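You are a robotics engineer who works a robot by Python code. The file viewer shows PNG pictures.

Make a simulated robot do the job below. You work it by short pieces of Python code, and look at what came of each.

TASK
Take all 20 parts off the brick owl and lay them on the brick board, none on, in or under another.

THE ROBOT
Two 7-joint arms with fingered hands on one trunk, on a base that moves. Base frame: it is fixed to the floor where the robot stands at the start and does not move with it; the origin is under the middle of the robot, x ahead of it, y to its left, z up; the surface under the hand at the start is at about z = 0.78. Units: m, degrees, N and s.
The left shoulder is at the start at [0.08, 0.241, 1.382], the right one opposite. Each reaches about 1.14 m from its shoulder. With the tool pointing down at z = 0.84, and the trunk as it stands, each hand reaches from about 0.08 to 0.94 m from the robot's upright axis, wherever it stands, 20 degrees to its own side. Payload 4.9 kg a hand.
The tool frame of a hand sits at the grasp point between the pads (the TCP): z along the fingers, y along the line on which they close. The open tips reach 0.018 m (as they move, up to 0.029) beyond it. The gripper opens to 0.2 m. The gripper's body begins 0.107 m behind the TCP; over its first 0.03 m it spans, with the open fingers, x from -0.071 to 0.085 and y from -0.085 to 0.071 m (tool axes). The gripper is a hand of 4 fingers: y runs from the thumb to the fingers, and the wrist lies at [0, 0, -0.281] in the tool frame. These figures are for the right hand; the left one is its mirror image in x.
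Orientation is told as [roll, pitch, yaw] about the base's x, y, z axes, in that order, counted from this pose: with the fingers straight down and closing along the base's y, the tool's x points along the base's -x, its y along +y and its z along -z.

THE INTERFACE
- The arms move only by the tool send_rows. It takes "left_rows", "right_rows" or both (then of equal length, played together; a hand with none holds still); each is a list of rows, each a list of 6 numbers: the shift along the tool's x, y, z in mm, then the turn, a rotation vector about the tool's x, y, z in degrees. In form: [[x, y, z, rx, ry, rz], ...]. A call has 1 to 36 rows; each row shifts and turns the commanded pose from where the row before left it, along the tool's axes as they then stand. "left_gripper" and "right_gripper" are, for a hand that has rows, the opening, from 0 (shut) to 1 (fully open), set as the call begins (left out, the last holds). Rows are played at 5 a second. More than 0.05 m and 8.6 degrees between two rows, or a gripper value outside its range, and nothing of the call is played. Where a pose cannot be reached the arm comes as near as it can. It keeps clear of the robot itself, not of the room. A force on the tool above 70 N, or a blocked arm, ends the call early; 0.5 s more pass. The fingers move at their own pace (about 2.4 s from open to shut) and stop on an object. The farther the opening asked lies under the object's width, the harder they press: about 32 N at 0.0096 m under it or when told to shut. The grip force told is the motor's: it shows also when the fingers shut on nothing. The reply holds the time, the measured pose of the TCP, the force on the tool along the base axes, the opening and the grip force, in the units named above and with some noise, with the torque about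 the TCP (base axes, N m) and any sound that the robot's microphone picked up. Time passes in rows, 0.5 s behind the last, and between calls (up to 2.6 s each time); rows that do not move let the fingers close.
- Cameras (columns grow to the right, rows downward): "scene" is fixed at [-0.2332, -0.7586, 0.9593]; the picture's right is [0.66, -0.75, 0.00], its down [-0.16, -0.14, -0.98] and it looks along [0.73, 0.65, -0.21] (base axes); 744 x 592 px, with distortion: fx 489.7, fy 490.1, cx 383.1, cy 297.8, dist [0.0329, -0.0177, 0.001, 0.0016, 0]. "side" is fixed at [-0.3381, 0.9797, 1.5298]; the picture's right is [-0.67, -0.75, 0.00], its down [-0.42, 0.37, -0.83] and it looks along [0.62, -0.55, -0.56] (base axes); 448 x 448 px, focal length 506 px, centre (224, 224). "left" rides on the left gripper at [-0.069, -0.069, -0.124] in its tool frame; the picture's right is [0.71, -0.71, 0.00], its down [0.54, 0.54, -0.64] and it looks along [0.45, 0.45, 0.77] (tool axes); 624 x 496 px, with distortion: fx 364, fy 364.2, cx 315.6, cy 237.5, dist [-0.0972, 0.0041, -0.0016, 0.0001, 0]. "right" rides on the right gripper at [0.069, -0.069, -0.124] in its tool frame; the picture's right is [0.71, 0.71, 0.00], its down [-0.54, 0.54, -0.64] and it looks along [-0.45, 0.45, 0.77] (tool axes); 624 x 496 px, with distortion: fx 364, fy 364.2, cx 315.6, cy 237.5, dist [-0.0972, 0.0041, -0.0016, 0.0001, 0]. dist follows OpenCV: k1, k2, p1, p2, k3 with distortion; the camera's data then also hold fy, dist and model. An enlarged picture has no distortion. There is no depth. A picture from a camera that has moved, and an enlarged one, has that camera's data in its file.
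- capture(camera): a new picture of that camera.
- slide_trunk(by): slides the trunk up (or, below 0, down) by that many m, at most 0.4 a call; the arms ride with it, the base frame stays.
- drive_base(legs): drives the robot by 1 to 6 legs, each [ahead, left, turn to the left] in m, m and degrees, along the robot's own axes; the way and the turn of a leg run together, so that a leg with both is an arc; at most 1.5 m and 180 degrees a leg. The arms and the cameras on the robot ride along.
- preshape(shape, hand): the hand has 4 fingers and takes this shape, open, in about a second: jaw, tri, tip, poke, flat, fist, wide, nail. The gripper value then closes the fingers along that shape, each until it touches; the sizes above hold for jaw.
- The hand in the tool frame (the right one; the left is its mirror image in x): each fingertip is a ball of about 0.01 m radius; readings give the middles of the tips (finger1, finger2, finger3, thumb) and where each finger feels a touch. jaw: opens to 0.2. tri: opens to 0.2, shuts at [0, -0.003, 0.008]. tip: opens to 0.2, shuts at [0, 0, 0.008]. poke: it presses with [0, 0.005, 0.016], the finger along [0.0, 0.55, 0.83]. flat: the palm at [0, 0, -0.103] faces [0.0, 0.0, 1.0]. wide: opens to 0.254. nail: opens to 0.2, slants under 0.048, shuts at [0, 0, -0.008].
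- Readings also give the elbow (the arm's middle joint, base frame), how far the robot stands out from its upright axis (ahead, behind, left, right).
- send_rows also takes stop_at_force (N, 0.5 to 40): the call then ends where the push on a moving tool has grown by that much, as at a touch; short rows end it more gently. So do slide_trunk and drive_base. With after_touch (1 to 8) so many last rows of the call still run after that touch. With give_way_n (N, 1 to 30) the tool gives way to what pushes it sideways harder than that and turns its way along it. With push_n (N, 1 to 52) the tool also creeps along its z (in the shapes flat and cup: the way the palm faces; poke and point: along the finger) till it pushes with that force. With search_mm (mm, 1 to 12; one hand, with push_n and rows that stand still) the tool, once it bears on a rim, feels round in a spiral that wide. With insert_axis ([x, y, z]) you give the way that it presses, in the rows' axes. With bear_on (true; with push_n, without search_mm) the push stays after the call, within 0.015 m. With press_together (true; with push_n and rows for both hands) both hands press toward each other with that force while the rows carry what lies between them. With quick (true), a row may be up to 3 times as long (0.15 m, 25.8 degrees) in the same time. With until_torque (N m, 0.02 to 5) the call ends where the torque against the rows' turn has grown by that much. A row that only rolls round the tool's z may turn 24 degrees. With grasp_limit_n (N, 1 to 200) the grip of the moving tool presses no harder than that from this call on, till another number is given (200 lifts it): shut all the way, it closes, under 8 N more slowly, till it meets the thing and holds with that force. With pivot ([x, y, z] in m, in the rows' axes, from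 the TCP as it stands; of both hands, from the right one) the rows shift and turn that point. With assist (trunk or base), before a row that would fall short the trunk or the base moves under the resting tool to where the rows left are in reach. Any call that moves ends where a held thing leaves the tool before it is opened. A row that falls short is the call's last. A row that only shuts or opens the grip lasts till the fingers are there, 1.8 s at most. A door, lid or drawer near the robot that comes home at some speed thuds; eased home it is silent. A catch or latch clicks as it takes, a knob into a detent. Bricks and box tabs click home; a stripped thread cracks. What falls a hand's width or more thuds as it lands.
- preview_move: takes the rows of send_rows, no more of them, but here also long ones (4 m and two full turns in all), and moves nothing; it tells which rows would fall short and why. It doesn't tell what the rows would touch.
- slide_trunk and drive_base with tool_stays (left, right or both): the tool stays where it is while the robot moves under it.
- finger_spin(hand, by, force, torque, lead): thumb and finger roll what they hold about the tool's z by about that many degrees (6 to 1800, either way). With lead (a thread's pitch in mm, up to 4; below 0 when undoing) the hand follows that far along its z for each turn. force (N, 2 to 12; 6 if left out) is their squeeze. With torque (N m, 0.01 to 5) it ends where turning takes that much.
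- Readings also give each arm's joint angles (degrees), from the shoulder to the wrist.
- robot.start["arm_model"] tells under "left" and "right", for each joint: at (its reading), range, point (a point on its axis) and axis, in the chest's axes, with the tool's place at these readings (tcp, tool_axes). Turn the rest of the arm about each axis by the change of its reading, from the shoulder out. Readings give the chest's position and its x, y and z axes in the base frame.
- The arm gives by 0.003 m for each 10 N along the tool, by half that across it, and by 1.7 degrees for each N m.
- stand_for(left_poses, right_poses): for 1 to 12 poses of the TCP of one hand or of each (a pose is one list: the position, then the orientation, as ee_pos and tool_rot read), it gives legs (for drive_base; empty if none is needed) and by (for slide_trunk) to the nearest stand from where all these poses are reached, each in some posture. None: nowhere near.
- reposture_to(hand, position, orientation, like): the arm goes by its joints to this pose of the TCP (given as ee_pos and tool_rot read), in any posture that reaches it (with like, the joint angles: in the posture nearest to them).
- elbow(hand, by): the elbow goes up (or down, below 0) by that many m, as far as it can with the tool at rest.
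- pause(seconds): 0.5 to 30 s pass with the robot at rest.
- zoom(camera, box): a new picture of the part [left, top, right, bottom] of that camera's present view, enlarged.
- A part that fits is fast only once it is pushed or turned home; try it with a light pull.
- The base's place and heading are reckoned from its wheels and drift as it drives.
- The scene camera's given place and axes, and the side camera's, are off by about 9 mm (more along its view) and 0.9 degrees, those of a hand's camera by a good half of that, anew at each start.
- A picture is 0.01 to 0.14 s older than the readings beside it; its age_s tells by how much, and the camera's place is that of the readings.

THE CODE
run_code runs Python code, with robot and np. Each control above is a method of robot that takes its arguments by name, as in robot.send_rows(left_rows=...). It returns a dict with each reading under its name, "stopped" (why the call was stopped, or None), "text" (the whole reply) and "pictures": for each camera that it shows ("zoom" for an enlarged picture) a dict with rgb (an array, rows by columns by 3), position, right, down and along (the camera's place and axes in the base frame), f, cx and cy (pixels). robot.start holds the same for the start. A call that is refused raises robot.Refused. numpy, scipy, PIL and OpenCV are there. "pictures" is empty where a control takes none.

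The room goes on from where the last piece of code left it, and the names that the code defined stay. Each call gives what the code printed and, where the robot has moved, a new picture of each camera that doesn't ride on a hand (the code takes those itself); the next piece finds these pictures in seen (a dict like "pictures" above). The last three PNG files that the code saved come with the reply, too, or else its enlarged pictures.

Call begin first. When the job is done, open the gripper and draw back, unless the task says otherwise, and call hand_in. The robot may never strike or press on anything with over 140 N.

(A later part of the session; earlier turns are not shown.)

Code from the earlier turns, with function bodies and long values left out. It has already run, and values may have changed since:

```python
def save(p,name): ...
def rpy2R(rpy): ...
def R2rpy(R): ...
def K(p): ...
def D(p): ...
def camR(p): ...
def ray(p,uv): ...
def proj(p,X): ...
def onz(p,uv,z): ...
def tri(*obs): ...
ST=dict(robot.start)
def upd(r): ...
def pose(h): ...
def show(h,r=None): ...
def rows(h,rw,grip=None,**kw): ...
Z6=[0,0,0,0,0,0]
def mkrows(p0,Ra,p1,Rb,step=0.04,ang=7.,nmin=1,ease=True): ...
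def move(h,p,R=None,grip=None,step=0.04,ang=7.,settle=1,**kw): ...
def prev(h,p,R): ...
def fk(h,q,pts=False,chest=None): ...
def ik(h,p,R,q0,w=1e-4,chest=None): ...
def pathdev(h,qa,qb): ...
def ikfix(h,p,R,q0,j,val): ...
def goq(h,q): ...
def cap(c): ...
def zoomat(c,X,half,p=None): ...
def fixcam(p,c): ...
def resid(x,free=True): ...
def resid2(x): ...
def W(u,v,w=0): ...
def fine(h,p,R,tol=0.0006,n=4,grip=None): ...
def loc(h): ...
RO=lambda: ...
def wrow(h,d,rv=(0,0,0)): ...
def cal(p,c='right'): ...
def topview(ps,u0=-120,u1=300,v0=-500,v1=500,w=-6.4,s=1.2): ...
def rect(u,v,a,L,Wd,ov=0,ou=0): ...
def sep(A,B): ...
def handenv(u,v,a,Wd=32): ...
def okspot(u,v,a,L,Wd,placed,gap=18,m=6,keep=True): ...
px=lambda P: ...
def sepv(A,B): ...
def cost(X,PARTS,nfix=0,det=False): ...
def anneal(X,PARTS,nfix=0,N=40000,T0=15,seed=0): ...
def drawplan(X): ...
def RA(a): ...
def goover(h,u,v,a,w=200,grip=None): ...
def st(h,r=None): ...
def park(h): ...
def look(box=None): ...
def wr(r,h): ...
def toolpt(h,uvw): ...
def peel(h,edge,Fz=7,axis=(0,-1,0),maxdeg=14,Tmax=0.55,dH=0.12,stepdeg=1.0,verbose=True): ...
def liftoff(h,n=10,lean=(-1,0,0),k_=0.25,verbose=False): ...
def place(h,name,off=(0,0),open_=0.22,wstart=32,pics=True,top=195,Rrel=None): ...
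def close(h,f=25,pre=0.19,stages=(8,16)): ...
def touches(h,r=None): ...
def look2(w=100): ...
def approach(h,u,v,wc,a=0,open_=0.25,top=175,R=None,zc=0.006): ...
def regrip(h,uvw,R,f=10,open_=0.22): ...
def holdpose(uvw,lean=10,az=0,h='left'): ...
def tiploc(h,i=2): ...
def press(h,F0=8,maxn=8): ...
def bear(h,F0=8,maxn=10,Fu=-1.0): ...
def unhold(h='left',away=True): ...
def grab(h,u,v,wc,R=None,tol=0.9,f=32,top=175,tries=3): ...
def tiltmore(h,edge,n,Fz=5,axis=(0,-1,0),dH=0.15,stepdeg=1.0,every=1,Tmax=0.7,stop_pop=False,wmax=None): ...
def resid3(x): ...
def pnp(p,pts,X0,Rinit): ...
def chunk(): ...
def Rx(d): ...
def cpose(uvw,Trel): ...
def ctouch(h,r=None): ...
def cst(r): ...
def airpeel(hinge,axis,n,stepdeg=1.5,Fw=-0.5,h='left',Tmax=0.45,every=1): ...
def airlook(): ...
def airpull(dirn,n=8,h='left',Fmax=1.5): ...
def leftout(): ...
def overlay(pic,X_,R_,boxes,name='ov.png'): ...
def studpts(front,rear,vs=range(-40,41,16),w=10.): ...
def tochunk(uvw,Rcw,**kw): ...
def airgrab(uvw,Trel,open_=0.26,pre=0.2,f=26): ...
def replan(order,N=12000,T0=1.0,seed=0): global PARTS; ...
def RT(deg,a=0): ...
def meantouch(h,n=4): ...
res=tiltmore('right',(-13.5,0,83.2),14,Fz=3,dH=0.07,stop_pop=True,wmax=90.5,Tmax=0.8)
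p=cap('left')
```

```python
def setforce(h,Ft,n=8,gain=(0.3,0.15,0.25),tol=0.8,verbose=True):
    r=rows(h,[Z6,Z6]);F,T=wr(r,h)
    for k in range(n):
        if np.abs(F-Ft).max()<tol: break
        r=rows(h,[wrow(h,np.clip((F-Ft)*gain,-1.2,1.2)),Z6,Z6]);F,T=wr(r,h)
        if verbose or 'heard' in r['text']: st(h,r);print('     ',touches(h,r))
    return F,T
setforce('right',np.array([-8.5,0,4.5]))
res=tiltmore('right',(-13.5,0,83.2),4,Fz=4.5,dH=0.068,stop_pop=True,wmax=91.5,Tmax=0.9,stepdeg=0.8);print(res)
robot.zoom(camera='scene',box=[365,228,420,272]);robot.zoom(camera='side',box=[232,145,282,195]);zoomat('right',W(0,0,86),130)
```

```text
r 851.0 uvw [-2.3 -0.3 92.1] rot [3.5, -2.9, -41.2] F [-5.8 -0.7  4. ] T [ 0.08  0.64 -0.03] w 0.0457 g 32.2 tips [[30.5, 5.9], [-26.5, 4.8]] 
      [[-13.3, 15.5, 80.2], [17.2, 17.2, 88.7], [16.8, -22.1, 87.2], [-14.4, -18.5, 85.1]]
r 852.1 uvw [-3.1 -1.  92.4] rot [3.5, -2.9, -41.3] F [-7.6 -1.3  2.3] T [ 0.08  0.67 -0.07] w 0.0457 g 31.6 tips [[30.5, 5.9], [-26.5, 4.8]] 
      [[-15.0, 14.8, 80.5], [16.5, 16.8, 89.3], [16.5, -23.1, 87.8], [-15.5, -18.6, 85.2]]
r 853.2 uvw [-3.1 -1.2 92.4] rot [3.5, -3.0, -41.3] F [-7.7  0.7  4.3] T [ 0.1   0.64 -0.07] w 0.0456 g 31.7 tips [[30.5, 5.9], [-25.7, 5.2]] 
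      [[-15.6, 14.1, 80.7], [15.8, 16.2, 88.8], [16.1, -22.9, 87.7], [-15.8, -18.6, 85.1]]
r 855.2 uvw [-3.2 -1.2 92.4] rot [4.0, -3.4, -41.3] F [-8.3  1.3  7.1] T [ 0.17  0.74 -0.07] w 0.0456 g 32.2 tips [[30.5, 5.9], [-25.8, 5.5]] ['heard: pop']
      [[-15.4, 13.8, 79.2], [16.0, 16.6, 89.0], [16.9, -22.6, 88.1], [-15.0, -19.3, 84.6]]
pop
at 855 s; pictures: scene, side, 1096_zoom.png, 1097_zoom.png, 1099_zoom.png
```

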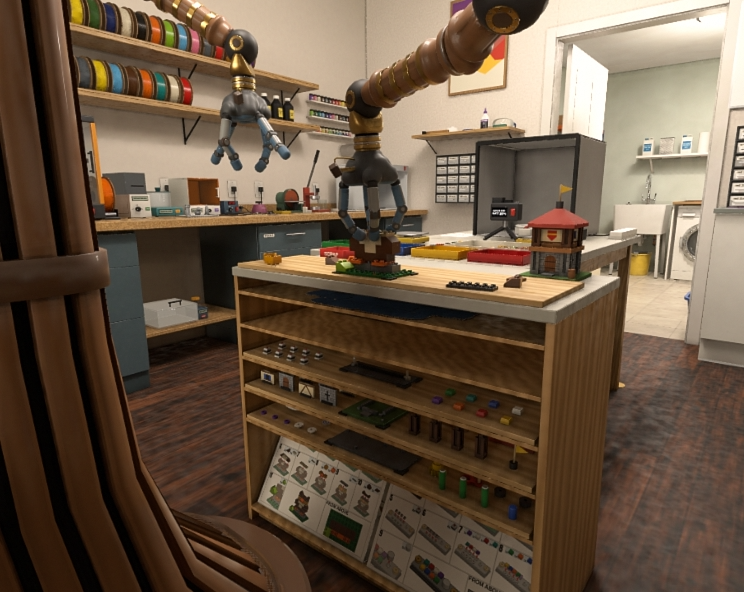

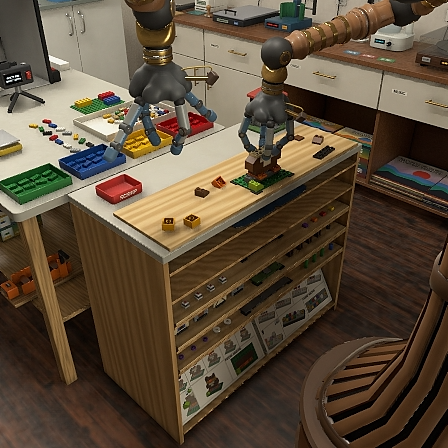

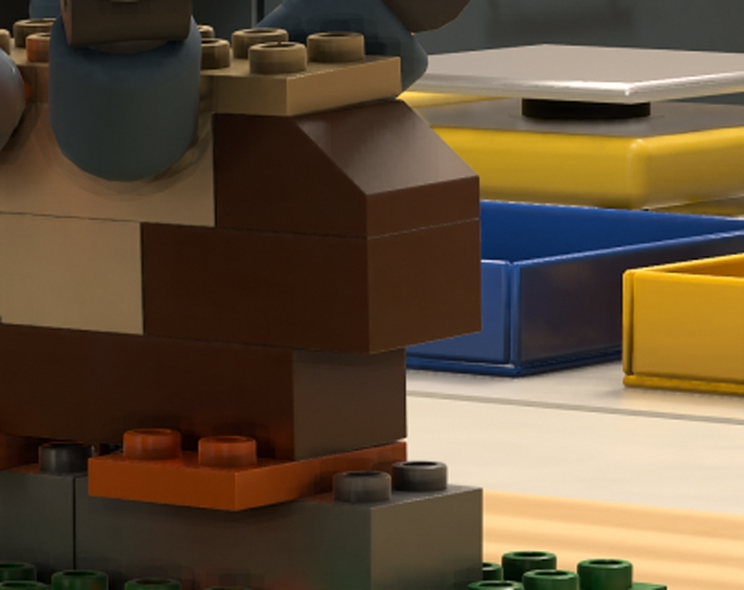

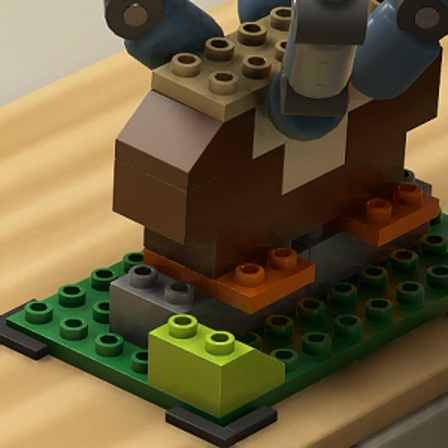

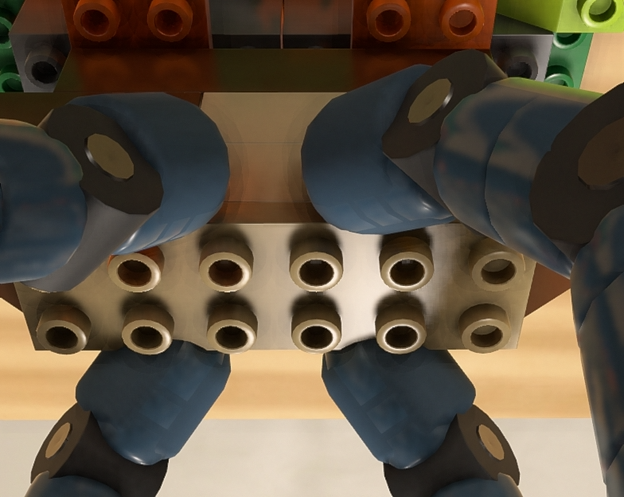

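```python
res=tiltmore('right',(-14.5,0,83.2),4,Fz=4.5,dH=0.08,wmax=92.5,Tmax=0.95,stepdeg=0.8);print(res)
robot.zoom(camera='scene',box=[365,228,420,272]);robot.zoom(camera='side',box=[232,145,282,195]);zoomat('right',W(0,0,86),130)
```

```text
r 857.2 uvw [-3.4 -1.3 92.5] rot [4.5, -4.0, -41.5] F [-8.   1.9  4.9] T [ 0.16  0.78 -0.05] w 0.0457 g 32.5 tips [[30.5, 5.9], [-25.8, 5.5]] ['heard: pop']
      [[-15.0, 13.7, 79.5], [16.5, 17.1, 89.9], [15.8, -21.7, 88.4], [-15.3, -19.9, 85.4]]
r 858.3 uvw [-3.4 -1.2 92.5] rot [4.8, -4.3, -41.4] F [-9.7  0.9  4.8] T [ 0.14  0.85 -0.03] w 0.0462 g 31.7 tips [[30.5, 5.9], [-25.8, 5.5]] 
      [[-15.1, 14.3, 79.1], [16.2, 16.1, 89.8], [15.8, -22.6, 89.1], [-15.4, -19.9, 84.6]]
r 859.4 uvw [-3.1 -0.9 92.1] rot [5.4, -4.9, -41.5] F [-7.6  0.   1.9] T [ 0.11  0.73 -0.02] w 0.0462 g 31.6 tips [[30.5, 5.9], [-25.8, 5.5]] ['heard: pop, pop']
      [[-14.4, 14.8, 78.9], [17.4, 17.1, 90.1], [17.2, -23.1, 89.0], [-15.0, -18.8, 84.6]]
r 860.5 uvw [-3.1 -0.9 92.1] rot [6.0, -5.4, -41.5] F [-9.5 -0.3  4.1] T [0.1  0.86 0.  ] w 0.0462 g 31.9 tips [[30.2, 5.4], [-25.8, 5.5]] ['heard: pop']
      [[-13.7, 14.5, 77.8], [15.9, 16.8, 90.7], [16.3, -21.9, 89.4], [-15.4, -18.7, 83.6]]
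end
at 860 s; pictures: scene, side, 1106_zoom.png, 1107_zoom.png, 1109_zoom.png
```

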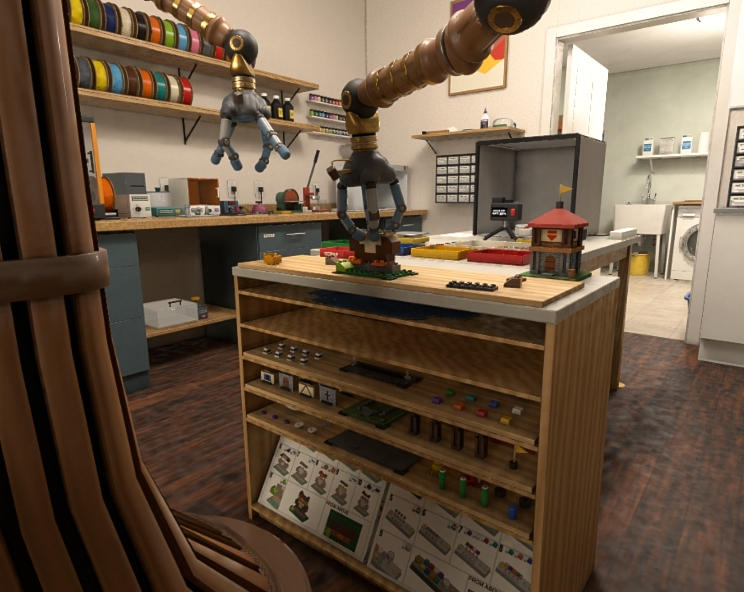

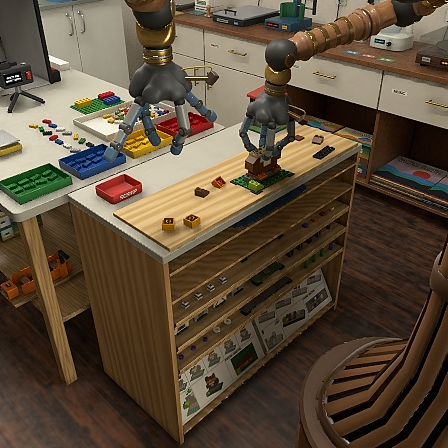

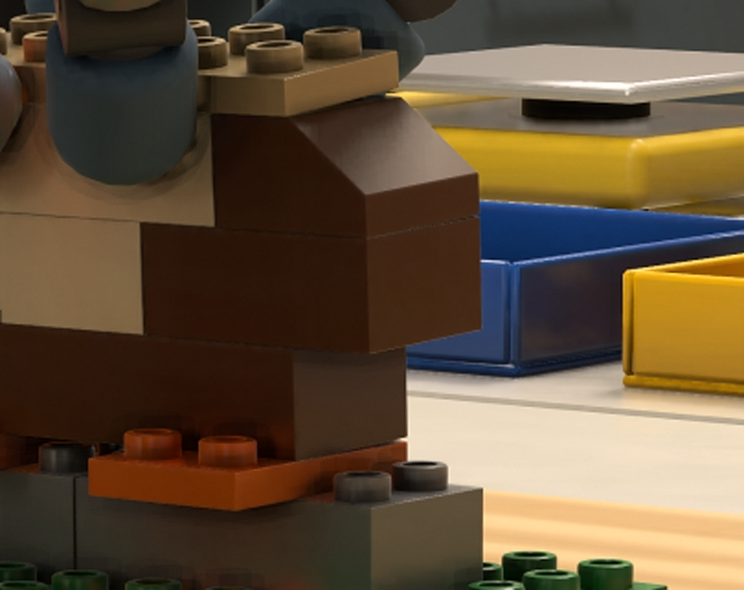

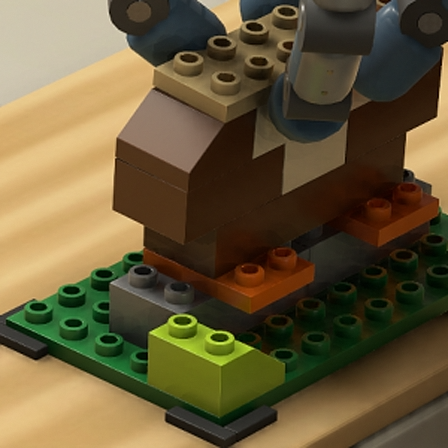

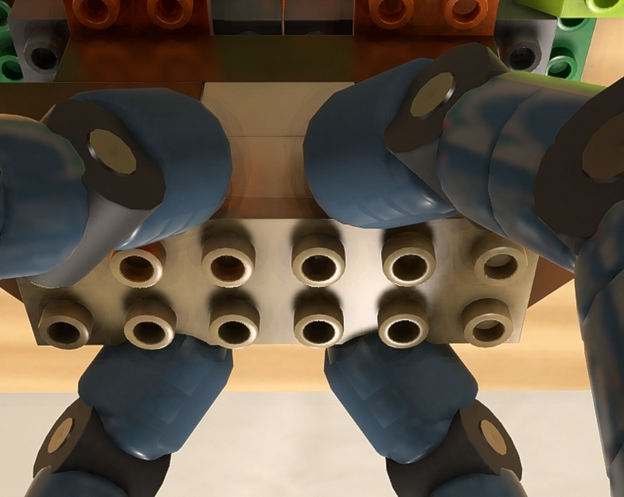

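```python
def relax(h,axis=(0,-1,0),n=10):
    ax=np.array(axis,float);r=rows(h,[Z6,Z6]);F,T=wr(r,h)
    for k in range(n):
        M=-T@ax
        if M<0.15 and np.abs(F[:2]).max()<2: break
        Ft=np.cross(ax,[0,0,1.])*max(M-0.15,0)/0.09;Ft[2]=3
        r=rows(h,[wrow(h,np.clip((F-Ft)*[0.25,0.12,0.25],-1.2,1.2),-ax*np.clip(M*2,0,1.2)),Z6,Z6],pivot=[0,0,0.008]);F,T=wr(r,h)
        if 'heard' in r['text']: st(h,r)
    st(h,r)
relax('right')
r=rows('right',[Z6]*2,grip=0.0,grasp_limit_n=8);r=rows('right',[Z6],grip=0.38);st('right',r)
fine('right',W(0.8,-0.5,93.3),RT(0,45),tol=0.0005,n=5);st('right')
r=rows('right',[Z6],grip=0.34)
for g_ in(5,10):
    r=rows('right',[Z6]*3,grip=0.0,grasp_limit_n=g_);st('right',r)
print(meantouch('right',3))
robot.zoom(camera='scene',box=[365,228,420,272])
```

```text
r 866.9 uvw [-3.1 -1.4 94. ] rot [4.0, -3.9, -41.4] F [-0.9  0.8  1.1] T [-0.01  0.05  0.01] w 0.0458 g 32.3 tips [[29.8, 5.9], [-26.0, 5.3]] 
r 869.5 uvw [-3.5 -0.9 92.8] rot [4.0, -3.9, -41.8] F [-0.8  0.3  0.3] T [-0.   -0.01  0.  ] w 0.0774 g 0.1 tips [[49.4, 7.7], [-47.9, 7.7]] 
r 871.3 uvw [ 0.7 -0.6 93.4] rot [0.0, 0.0, -41.2] F [ 0.1 -0.  -0.3] T [-0.01 -0.02 -0.02] w 0.0771 g 0.1 tips [[47.6, 7.4], [-47.9, 7.7]] 
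r 874.2 uvw [ 0.7 -0.8 93.1] rot [0.0, 0.0, -41.3] F [-0.3 -0.4  0.1] T [ 0.    0.   -0.08] w 0.0444 g 5.2 tips [[33.3, 8.3], [-30.8, 7.6]] 
r 874.9 uvw [ 0.8 -0.8 92.9] rot [0.0, -0.1, -41.3] F [-0.1 -0.4 -0.3] T [-0.05  0.   -0.08] w 0.0452 g 10.2 tips [[32.5, 7.9], [-30.8, 7.6]] 
[[-14.1  20.5  85.9]
 [ 17.8  20.5  85.1]
 [ 16.5 -22.6  85.3]
 [-14.2 -22.2  85.1]]
at 876 s; pictures: scene, side, 1127_zoom.png
```

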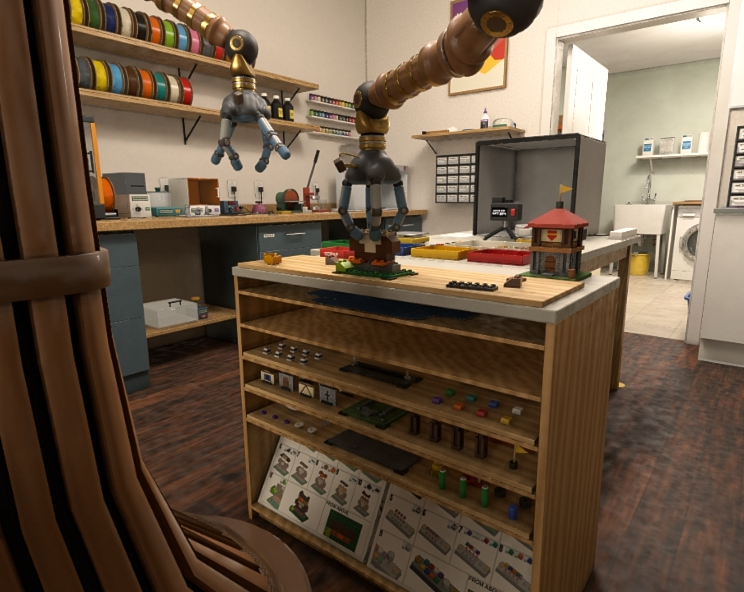

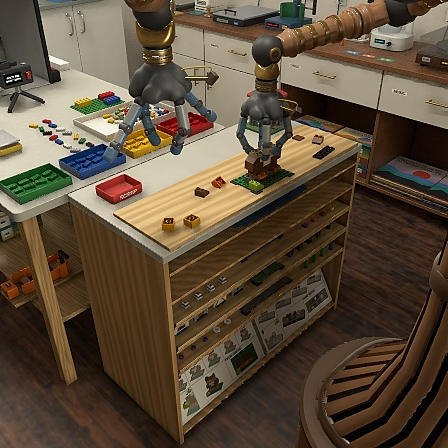

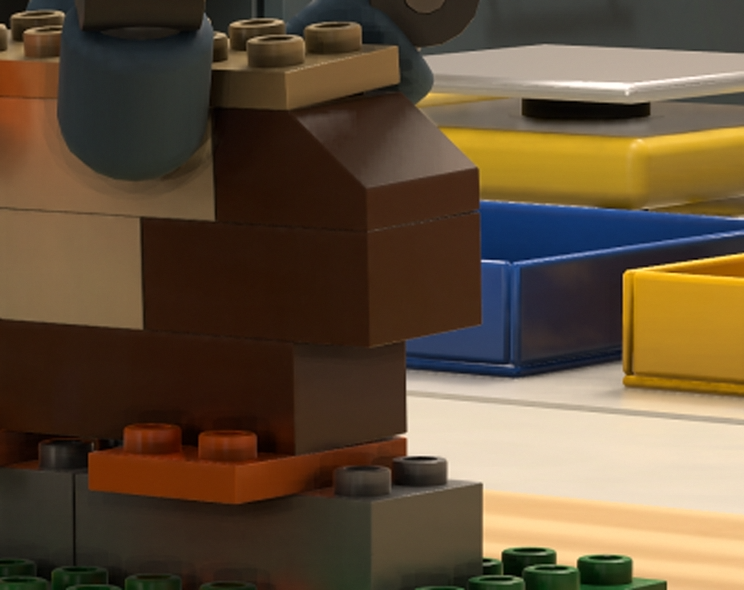

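```python
for g_ in(18,25,32):
    r=rows('right',[Z6]*2,grip=0.0,grasp_limit_n=g_);F,T=st('right',r)
setforce('right',np.array([-2.5,0,3.0]))
def tiltmore(h,edge,n,Fz=5,axis=(0,-1,0),dH=0.15,stepdeg=1.0,every=1,Tmax=0.7,stop_pop=False,wmax=None,H0=0,gu=0.17,Hmax=10):
    ax=np.array(axis,float); lean=np.cross(ax,[0,0,1.])
    r=rows(h,[Z6,Z6]);F,T=wr(r,h);Mf=max(0,-T@ax)
    for k in range(n):
        M=max(0,-T@ax);Mf=0.4*Mf+0.6*M; Ft=lean*min(Mf/dH+H0,Hmax); Ft[2]=Fz
        d=np.clip((F-Ft)*[gu,0.12,0.25],-1.2,1.2)
        r=rows(h,[wrow(h,d,ax*stepdeg),Z6,Z6],pivot=toolpt(h,edge));F,T=wr(r,h);t=touches(h,r)
        if k%every==every-1 or 'heard' in r['text'] or r['stopped']: st(h,r);print('     ',t)
        if r['stopped'] or -T@ax>Tmax or t is None or len(t)<2: print('halt');st(h,r);return 'halt'
        if wmax and max(q[2] for q in t)>wmax: print('high');return 'high'
        if stop_pop and 'pop' in r['text']: return 'pop'
    return 'end'
res=tiltmore('right',(-14.5,0,83.2),11,Fz=3.5,dH=0.09,H0=2,gu=0.25,Tmax=0.95,stepdeg=0.9);print(res)
robot.zoom(camera='scene',box=[365,228,420,272]);robot.zoom(camera='side',box=[232,145,282,195]);zoomat('right',W(0,0,86),130)
```

```text
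r 877.0 uvw [ 0.6 -0.7 92.9] rot [0.0, 0.0, -41.3] F [-0.2 -0.5  0.2] T [-0.1   0.01 -0.05] w 0.0441 g 17.8 tips [[31.1, 7.4], [-29.7, 8.2]] 
r 877.6 uvw [ 0.7 -0.8 92.9] rot [-0.1, -0.1, -41.3] F [-0.  -0.7 -0.1] T [-0.07  0.03 -0.06] w 0.0445 g 24.9 tips [[30.4, 6.8], [-29.2, 7.3]] 
r 878.5 uvw [ 0.8 -0.9 93.1] rot [0.0, -0.1, -41.3] F [ 0.1 -1.1  0.3] T [-0.13 -0.05 -0.06] w 0.0436 g 32.9 tips [[30.9, 7.5], [-28.5, 6.2]] 
r 880.5 uvw [ 0.6 -0.7 93.1] rot [0.0, 0.0, -41.2] F [-0.4 -1.2  0.3] T [-0.05 -0.01  0.03] w 0.0443 g 31.8 tips [[30.9, 7.5], [-28.5, 6.2]] 
      [[-13.6, 16.5, 87.5], [17.6, 19.1, 86.1], [18.1, -20.7, 85.9], [-13.3, -21.3, 86.1]]
r 881.6 uvw [ 0.9  0.2 92.6] rot [0.1, 0.2, -41.1] F [-1.3 -1.1  0.6] T [0.08 0.05 0.09] w 0.0443 g 31.7 tips [[30.9, 7.5], [-28.5, 6.2]] 
      [[-13.0, 17.7, 85.7], [19.4, 20.9, 84.6], [17.6, -20.9, 84.8], [-13.2, -19.6, 85.4]]
r 882.7 uvw [ 0.8  0.3 92.5] rot [0.1, 0.2, -41.1] F [-2.2 -1.4  1.9] T [ 0.05 -0.02  0.08] w 0.044 g 31.6 tips [[30.9, 7.5], [-28.5, 6.2]] 
      [[-13.8, 17.7, 86.4], [18.6, 21.7, 83.9], [18.3, -20.8, 84.1], [-13.5, -19.8, 86.2]]
r 883.8 uvw [ 0.8 -0.6 92.5] rot [0.1, 0.3, -41.1] F [-3.  -0.6  3.2] T [0.06 0.09 0.  ] w 0.044 g 32.1 tips [[30.9, 7.5], [-28.5, 6.2]] ['heard: click']
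      [[-13.2, 16.3, 86.4], [18.6, 19.2, 84.9], [17.4, -21.5, 84.3], [-12.9, -19.7, 85.6]]
r 885.8 uvw [ 1.4 -0.8 91.6] rot [0.5, -0.3, -41.1] F [-2.4 -1.6  1.2] T [0.09 0.07 0.01] w 0.044 g 31.7 tips [[30.5, 7.0], [-28.5, 6.2]] 
      [[-13.2, 17.0, 84.4], [18.9, 19.2, 84.6], [18.5, -21.8, 83.2], [-12.3, -20.8, 84.2]]
r 886.9 uvw [ 1.4 -1.  91.5] rot [1.1, -1.0, -41.2] F [-3.6  0.3  0. ] T [ 0.08  0.26 -0.07] w 0.0444 g 31.9 tips [[30.5, 7.0], [-28.5, 6.2]] 
      [[-11.3, 17.4, 83.0], [18.8, 19.2, 83.6], [19.1, -21.2, 86.0], [-12.9, -20.2, 83.5]]
r 888.0 uvw [ 1.1 -0.8 91.4] rot [1.5, -1.5, -41.1] F [-3.9 -1.5  3. ] T [ 0.11  0.32 -0.12] w 0.0444 g 32.1 tips [[30.5, 7.0], [-28.5, 6.2]] ['heard: pop']
      [[-12.4, 18.0, 83.2], [18.5, 20.2, 84.2], [18.7, -22.4, 85.3], [-13.0, -21.5, 83.8]]
r 889.1 uvw [-1.2 -0.5 92.1] rot [2.3, -1.9, -41.3] F [-5.5 -2.4  3. ] T [ 0.09  0.49 -0.08] w 0.0445 g 32.2 tips [[30.5, 7.0], [-28.5, 6.2]] 
      [[-14.8, 18.0, 82.1], [17.2, 20.0, 85.2], [16.5, -21.5, 85.4], [-14.8, -20.2, 85.3]]
r 890.2 uvw [-1.5 -0.6 92.1] rot [2.6, -2.3, -41.3] F [-5.9 -0.7  2.8] T [ 0.13  0.57 -0.06] w 0.0442 g 31.7 tips [[30.5, 7.0], [-28.5, 6.2]] ['heard: pop']
      [[-15.0, 17.4, 81.6], [16.4, 20.2, 85.9], [15.9, -21.3, 86.6], [-14.2, -19.5, 84.7]]
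r 891.3 uvw [-1.6 -0.7 92. ] rot [3.3, -2.9, -41.4] F [-7.  -0.7  2.3] T [ 0.14  0.63 -0.11] w 0.0447 g 31.9 tips [[30.5, 7.0], [-28.5, 5.5]] 
      [[-14.5, 18.1, 79.9], [17.0, 19.7, 85.5], [17.2, -21.1, 85.8], [-14.8, -20.7, 84.7]]
r 892.4 uvw [-1.3 -0.7 92.3] rot [3.7, -3.3, -41.6] F [-6.7 -0.9  3.1] T [ 0.18  0.71 -0.04] w 0.0447 g 31.8 tips [[30.5, 7.0], [-28.5, 5.5]] ['heard: pop']
      [[-14.3, 17.7, 80.6], [16.8, 19.4, 86.9], [17.2, -21.2, 85.9], [-14.8, -20.4, 84.5]]
r 893.5 uvw [-1.3 -0.7 92.4] rot [4.1, -3.7, -41.7] F [-9.  -0.9  3.2] T [ 0.13  0.77 -0.05] w 0.0446 g 31.6 tips [[29.7, 7.3], [-28.2, 6.5]] 
      [[-14.6, 16.7, 80.4], [17.0, 18.9, 87.4], [17.0, -21.4, 88.6], [-14.9, -19.8, 84.8]]
r 894.6 uvw [-1.7 -0.7 92.5] rot [4.8, -4.5, -41.4] F [-10.   -0.2   4.1] T [ 0.2   0.79 -0.14] w 0.045 g 32.4 tips [[29.7, 7.3], [-28.2, 6.5]] 
      [[-14.4, 18.4, 79.2], [16.5, 19.3, 87.4], [15.9, -20.5, 88.8], [-15.7, -20.3, 84.9]]
r 895.7 uvw [-2.6 -1.1 92.8] rot [5.7, -4.8, -41.6] F [-9.7 -0.   2.9] T [ 0.14  0.85 -0.1 ] w 0.0448 g 32.5 tips [[29.7, 7.3], [-28.2, 6.5]] 
      [[-14.3, 17.8, 79.6], [16.2, 19.4, 88.3], [16.3, -21.7, 89.1], [-15.9, -20.6, 84.7]]
r 896.8 uvw [-3.  -1.2 93. ] rot [6.2, -5.8, -41.4] F [-10.4  -0.6   3.2] T [ 0.15  0.85 -0.06] w 0.0446 g 32.0 tips [[29.7, 7.3], [-28.2, 6.5]] ['heard: pop']
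      [[-14.8, 17.0, 78.9], [15.7, 18.8, 88.9], [15.0, -21.5, 89.1], [-15.5, -21.0, 84.5]]
end
at 897 s; pictures: scene, side, 1149_zoom.png, 1150_zoom.png, 1152_zoom.png
```

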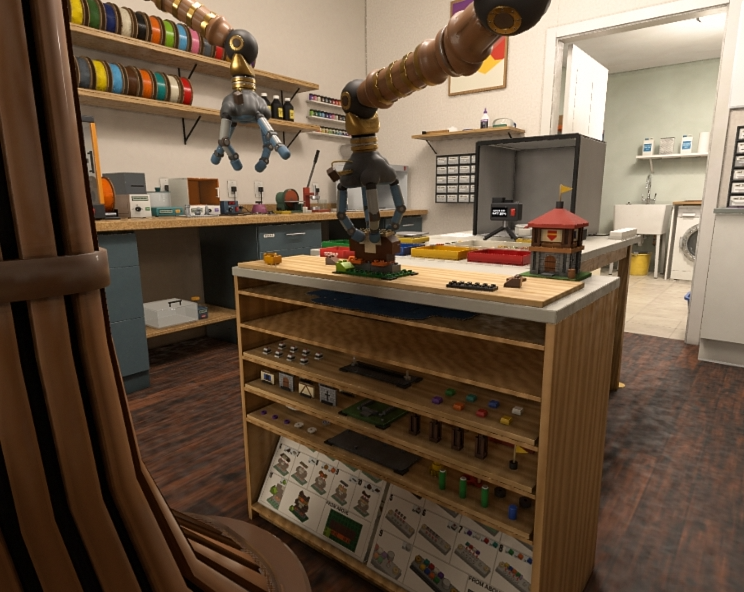

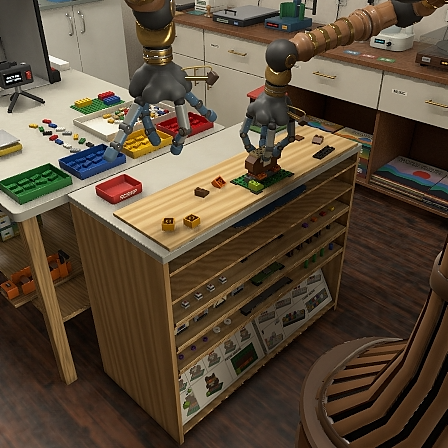

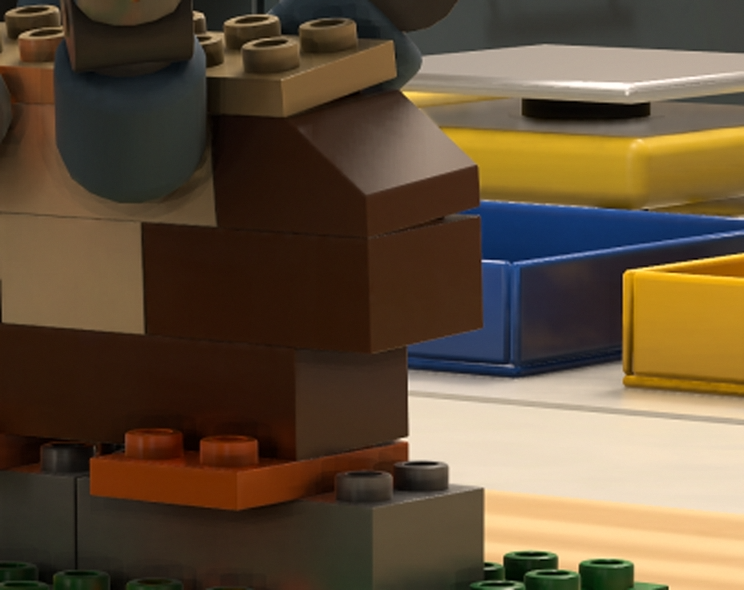

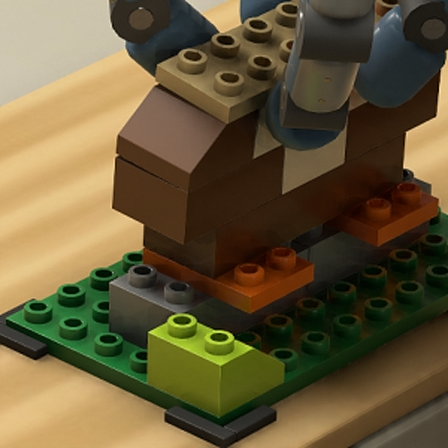

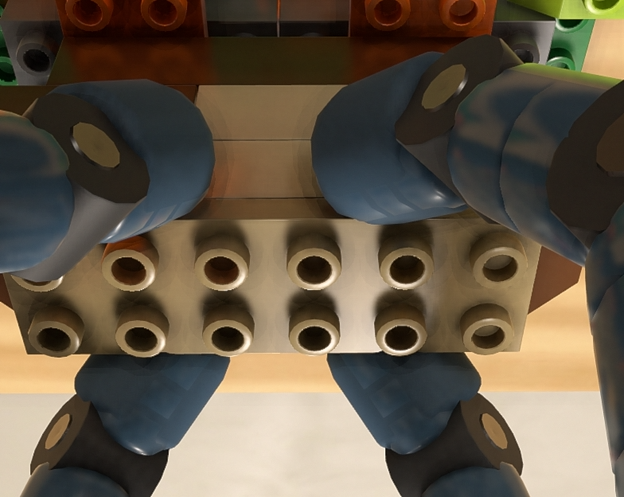

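```python
res=tiltmore('right',(-14.5,0,83.2),7,Fz=3.5,dH=0.09,H0=1.5,gu=0.25,Tmax=1.0,stepdeg=0.9);print(res)
robot.zoom(camera='scene',box=[365,228,420,272]);robot.zoom(camera='side',box=[232,145,282,195]);zoomat('right',W(0,0,86),130)
```

```text
r 898.8 uvw [-1.7 -0.3 92. ] rot [6.7, -6.3, -41.7] F [-9.5 -0.2  2.9] T [ 0.16  0.83 -0.1 ] w 0.0446 g 32.6 tips [[29.7, 7.3], [-28.2, 6.5]] 
      [[-14.2, 18.5, 77.7], [16.8, 19.5, 88.1], [16.2, -20.2, 89.3], [-15.0, -20.5, 83.4]]
r 899.9 uvw [-2.1 -0.3 92.2] rot [7.4, -7.0, -41.6] F [-11.3  -0.6   3.3] T [ 0.22  0.85 -0.08] w 0.0446 g 32.0 tips [[29.7, 7.3], [-28.2, 6.5]] ['heard: pop']
      [[-13.6, 18.0, 78.6], [15.0, 19.9, 88.5], [16.0, -20.7, 89.6], [-14.6, -20.7, 83.7]]
r 901.0 uvw [-3.2 -1.4 92. ] rot [8.0, -7.4, -41.8] F [-10.9  -2.2   3.8] T [ 0.11  0.88 -0.04] w 0.0446 g 31.4 tips [[29.7, 7.3], [-28.2, 6.5]] 
      [[-16.1, 16.0, 77.8], [14.9, 18.8, 87.9], [15.0, -22.2, 89.5], [-15.8, -21.2, 83.5]]
r 902.1 uvw [-3.5 -1.5 92.3] rot [8.8, -8.3, -41.8] F [-11.   -0.8   2.5] T [ 0.18  0.77 -0.08] w 0.0446 g 32.6 tips [[29.7, 7.3], [-28.2, 6.5]] 
      [[-16.2, 16.5, 77.2], [14.8, 18.3, 88.7], [15.4, -22.0, 89.3], [-16.2, -22.0, 83.6]]
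r 903.2 uvw [-5.6 -0.5 91.7] rot [9.6, -8.8, -41.9] F [-10.4  -1.    2.8] T [ 0.09  0.76 -0.04] w 0.0446 g 31.7 tips [[29.7, 7.3], [-28.2, 6.5]] 
      [[-17.4, 17.4, 77.3], [12.2, 19.2, 88.6], [12.6, -21.7, 88.1], [-18.6, -20.0, 82.5]]
r 904.3 uvw [-6.1 -0.5 91.8] rot [10.1, -9.6, -41.9] F [-9.6 -0.   2.8] T [ 0.13  0.69 -0.04] w 0.0446 g 31.8 tips [[29.7, 7.3], [-28.2, 6.5]] 
      [[-17.4, 16.8, 76.6], [12.3, 19.5, 87.7], [12.7, -20.8, 89.9], [-18.4, -20.6, 82.5]]
r 905.4 uvw [-5.4  0.2 93.8] rot [11.3, -10.3, -42.1] F [-10.4   1.1   5.6] T [ 0.11  0.63 -0.06] w 0.0446 g 32.0 tips [[29.7, 7.3], [-28.2, 6.5]] 
      [[-16.7, 18.0, 78.2], [13.7, 20.6, 90.8], [13.6, -20.0, 91.2], [-17.2, -20.3, 84.1]]
end
at 905 s; pictures: scene, side, 1162_zoom.png, 1163_zoom.png, 1165_zoom.png
```

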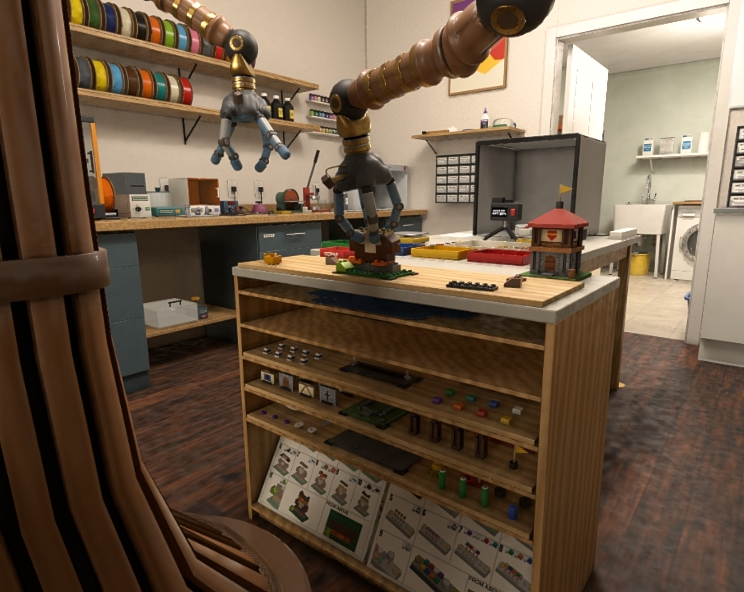

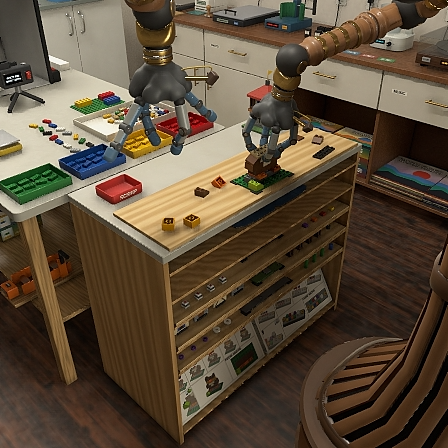

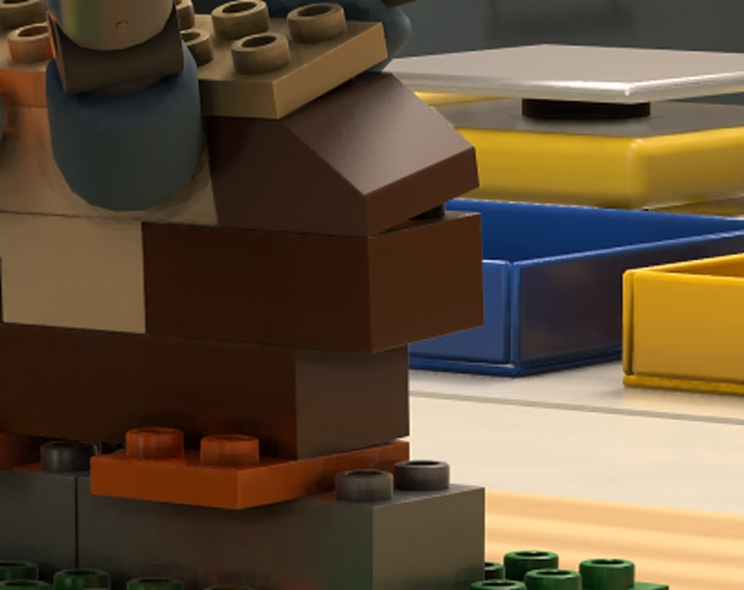

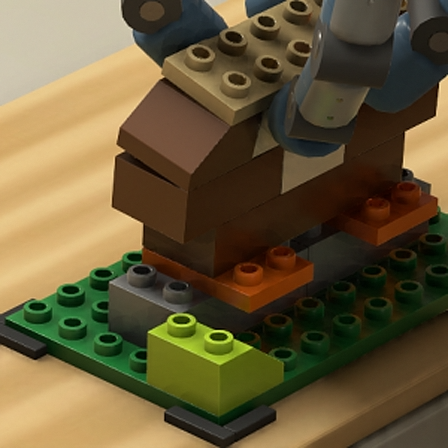

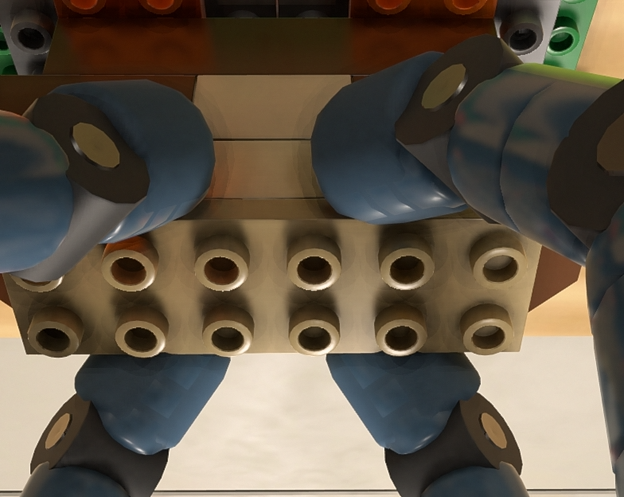

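```python
relax('right')
r=rows('right',[Z6]*2,grip=0.0,grasp_limit_n=8);r=rows('right',[Z6],grip=0.42);st('right',r)
l=loc('right');move('right',W(l[0],l[1],140),None,step=0.012,settle=0)
move('right',W(6,0,140),RA(0),grip=0.55,settle=2);fine('right',W(6,0,125),RA(0));print(ST['right_fingertips'])
robot.zoom(camera='scene',box=[365,228,420,272]);robot.zoom(camera='side',box=[232,145,282,195]);zoomat('right',W(0,0,80),130)
```

```text
r 911.8 uvw [-3.9 -1.3 92.1] rot [9.7, -9.2, -42.0] F [-1.8  1.   1.8] T [ 0.14  0.02 -0.02] w 0.0442 g 31.8 tips [[29.7, 7.3], [-28.2, 6.5]] 
r 914.5 uvw [-3.6 -0.4 93.5] rot [9.3, -9.1, -42.1] F [-0.7  0.3 -0. ] T [-0.01  0.   -0.03] w 0.0831 g 0.0 tips [[51.4, 7.6], [-52.8, 7.7]] 
[[0.0638, -0.0002, 0.0078], [0.0003, 0.0648, 0.0083], [-0.0646, 0.0, 0.008], [0.0001, -0.0638, 0.0081]]
at 922 s; pictures: scene, side, 1181_zoom.png, 1182_zoom.png, 1184_zoom.png
```

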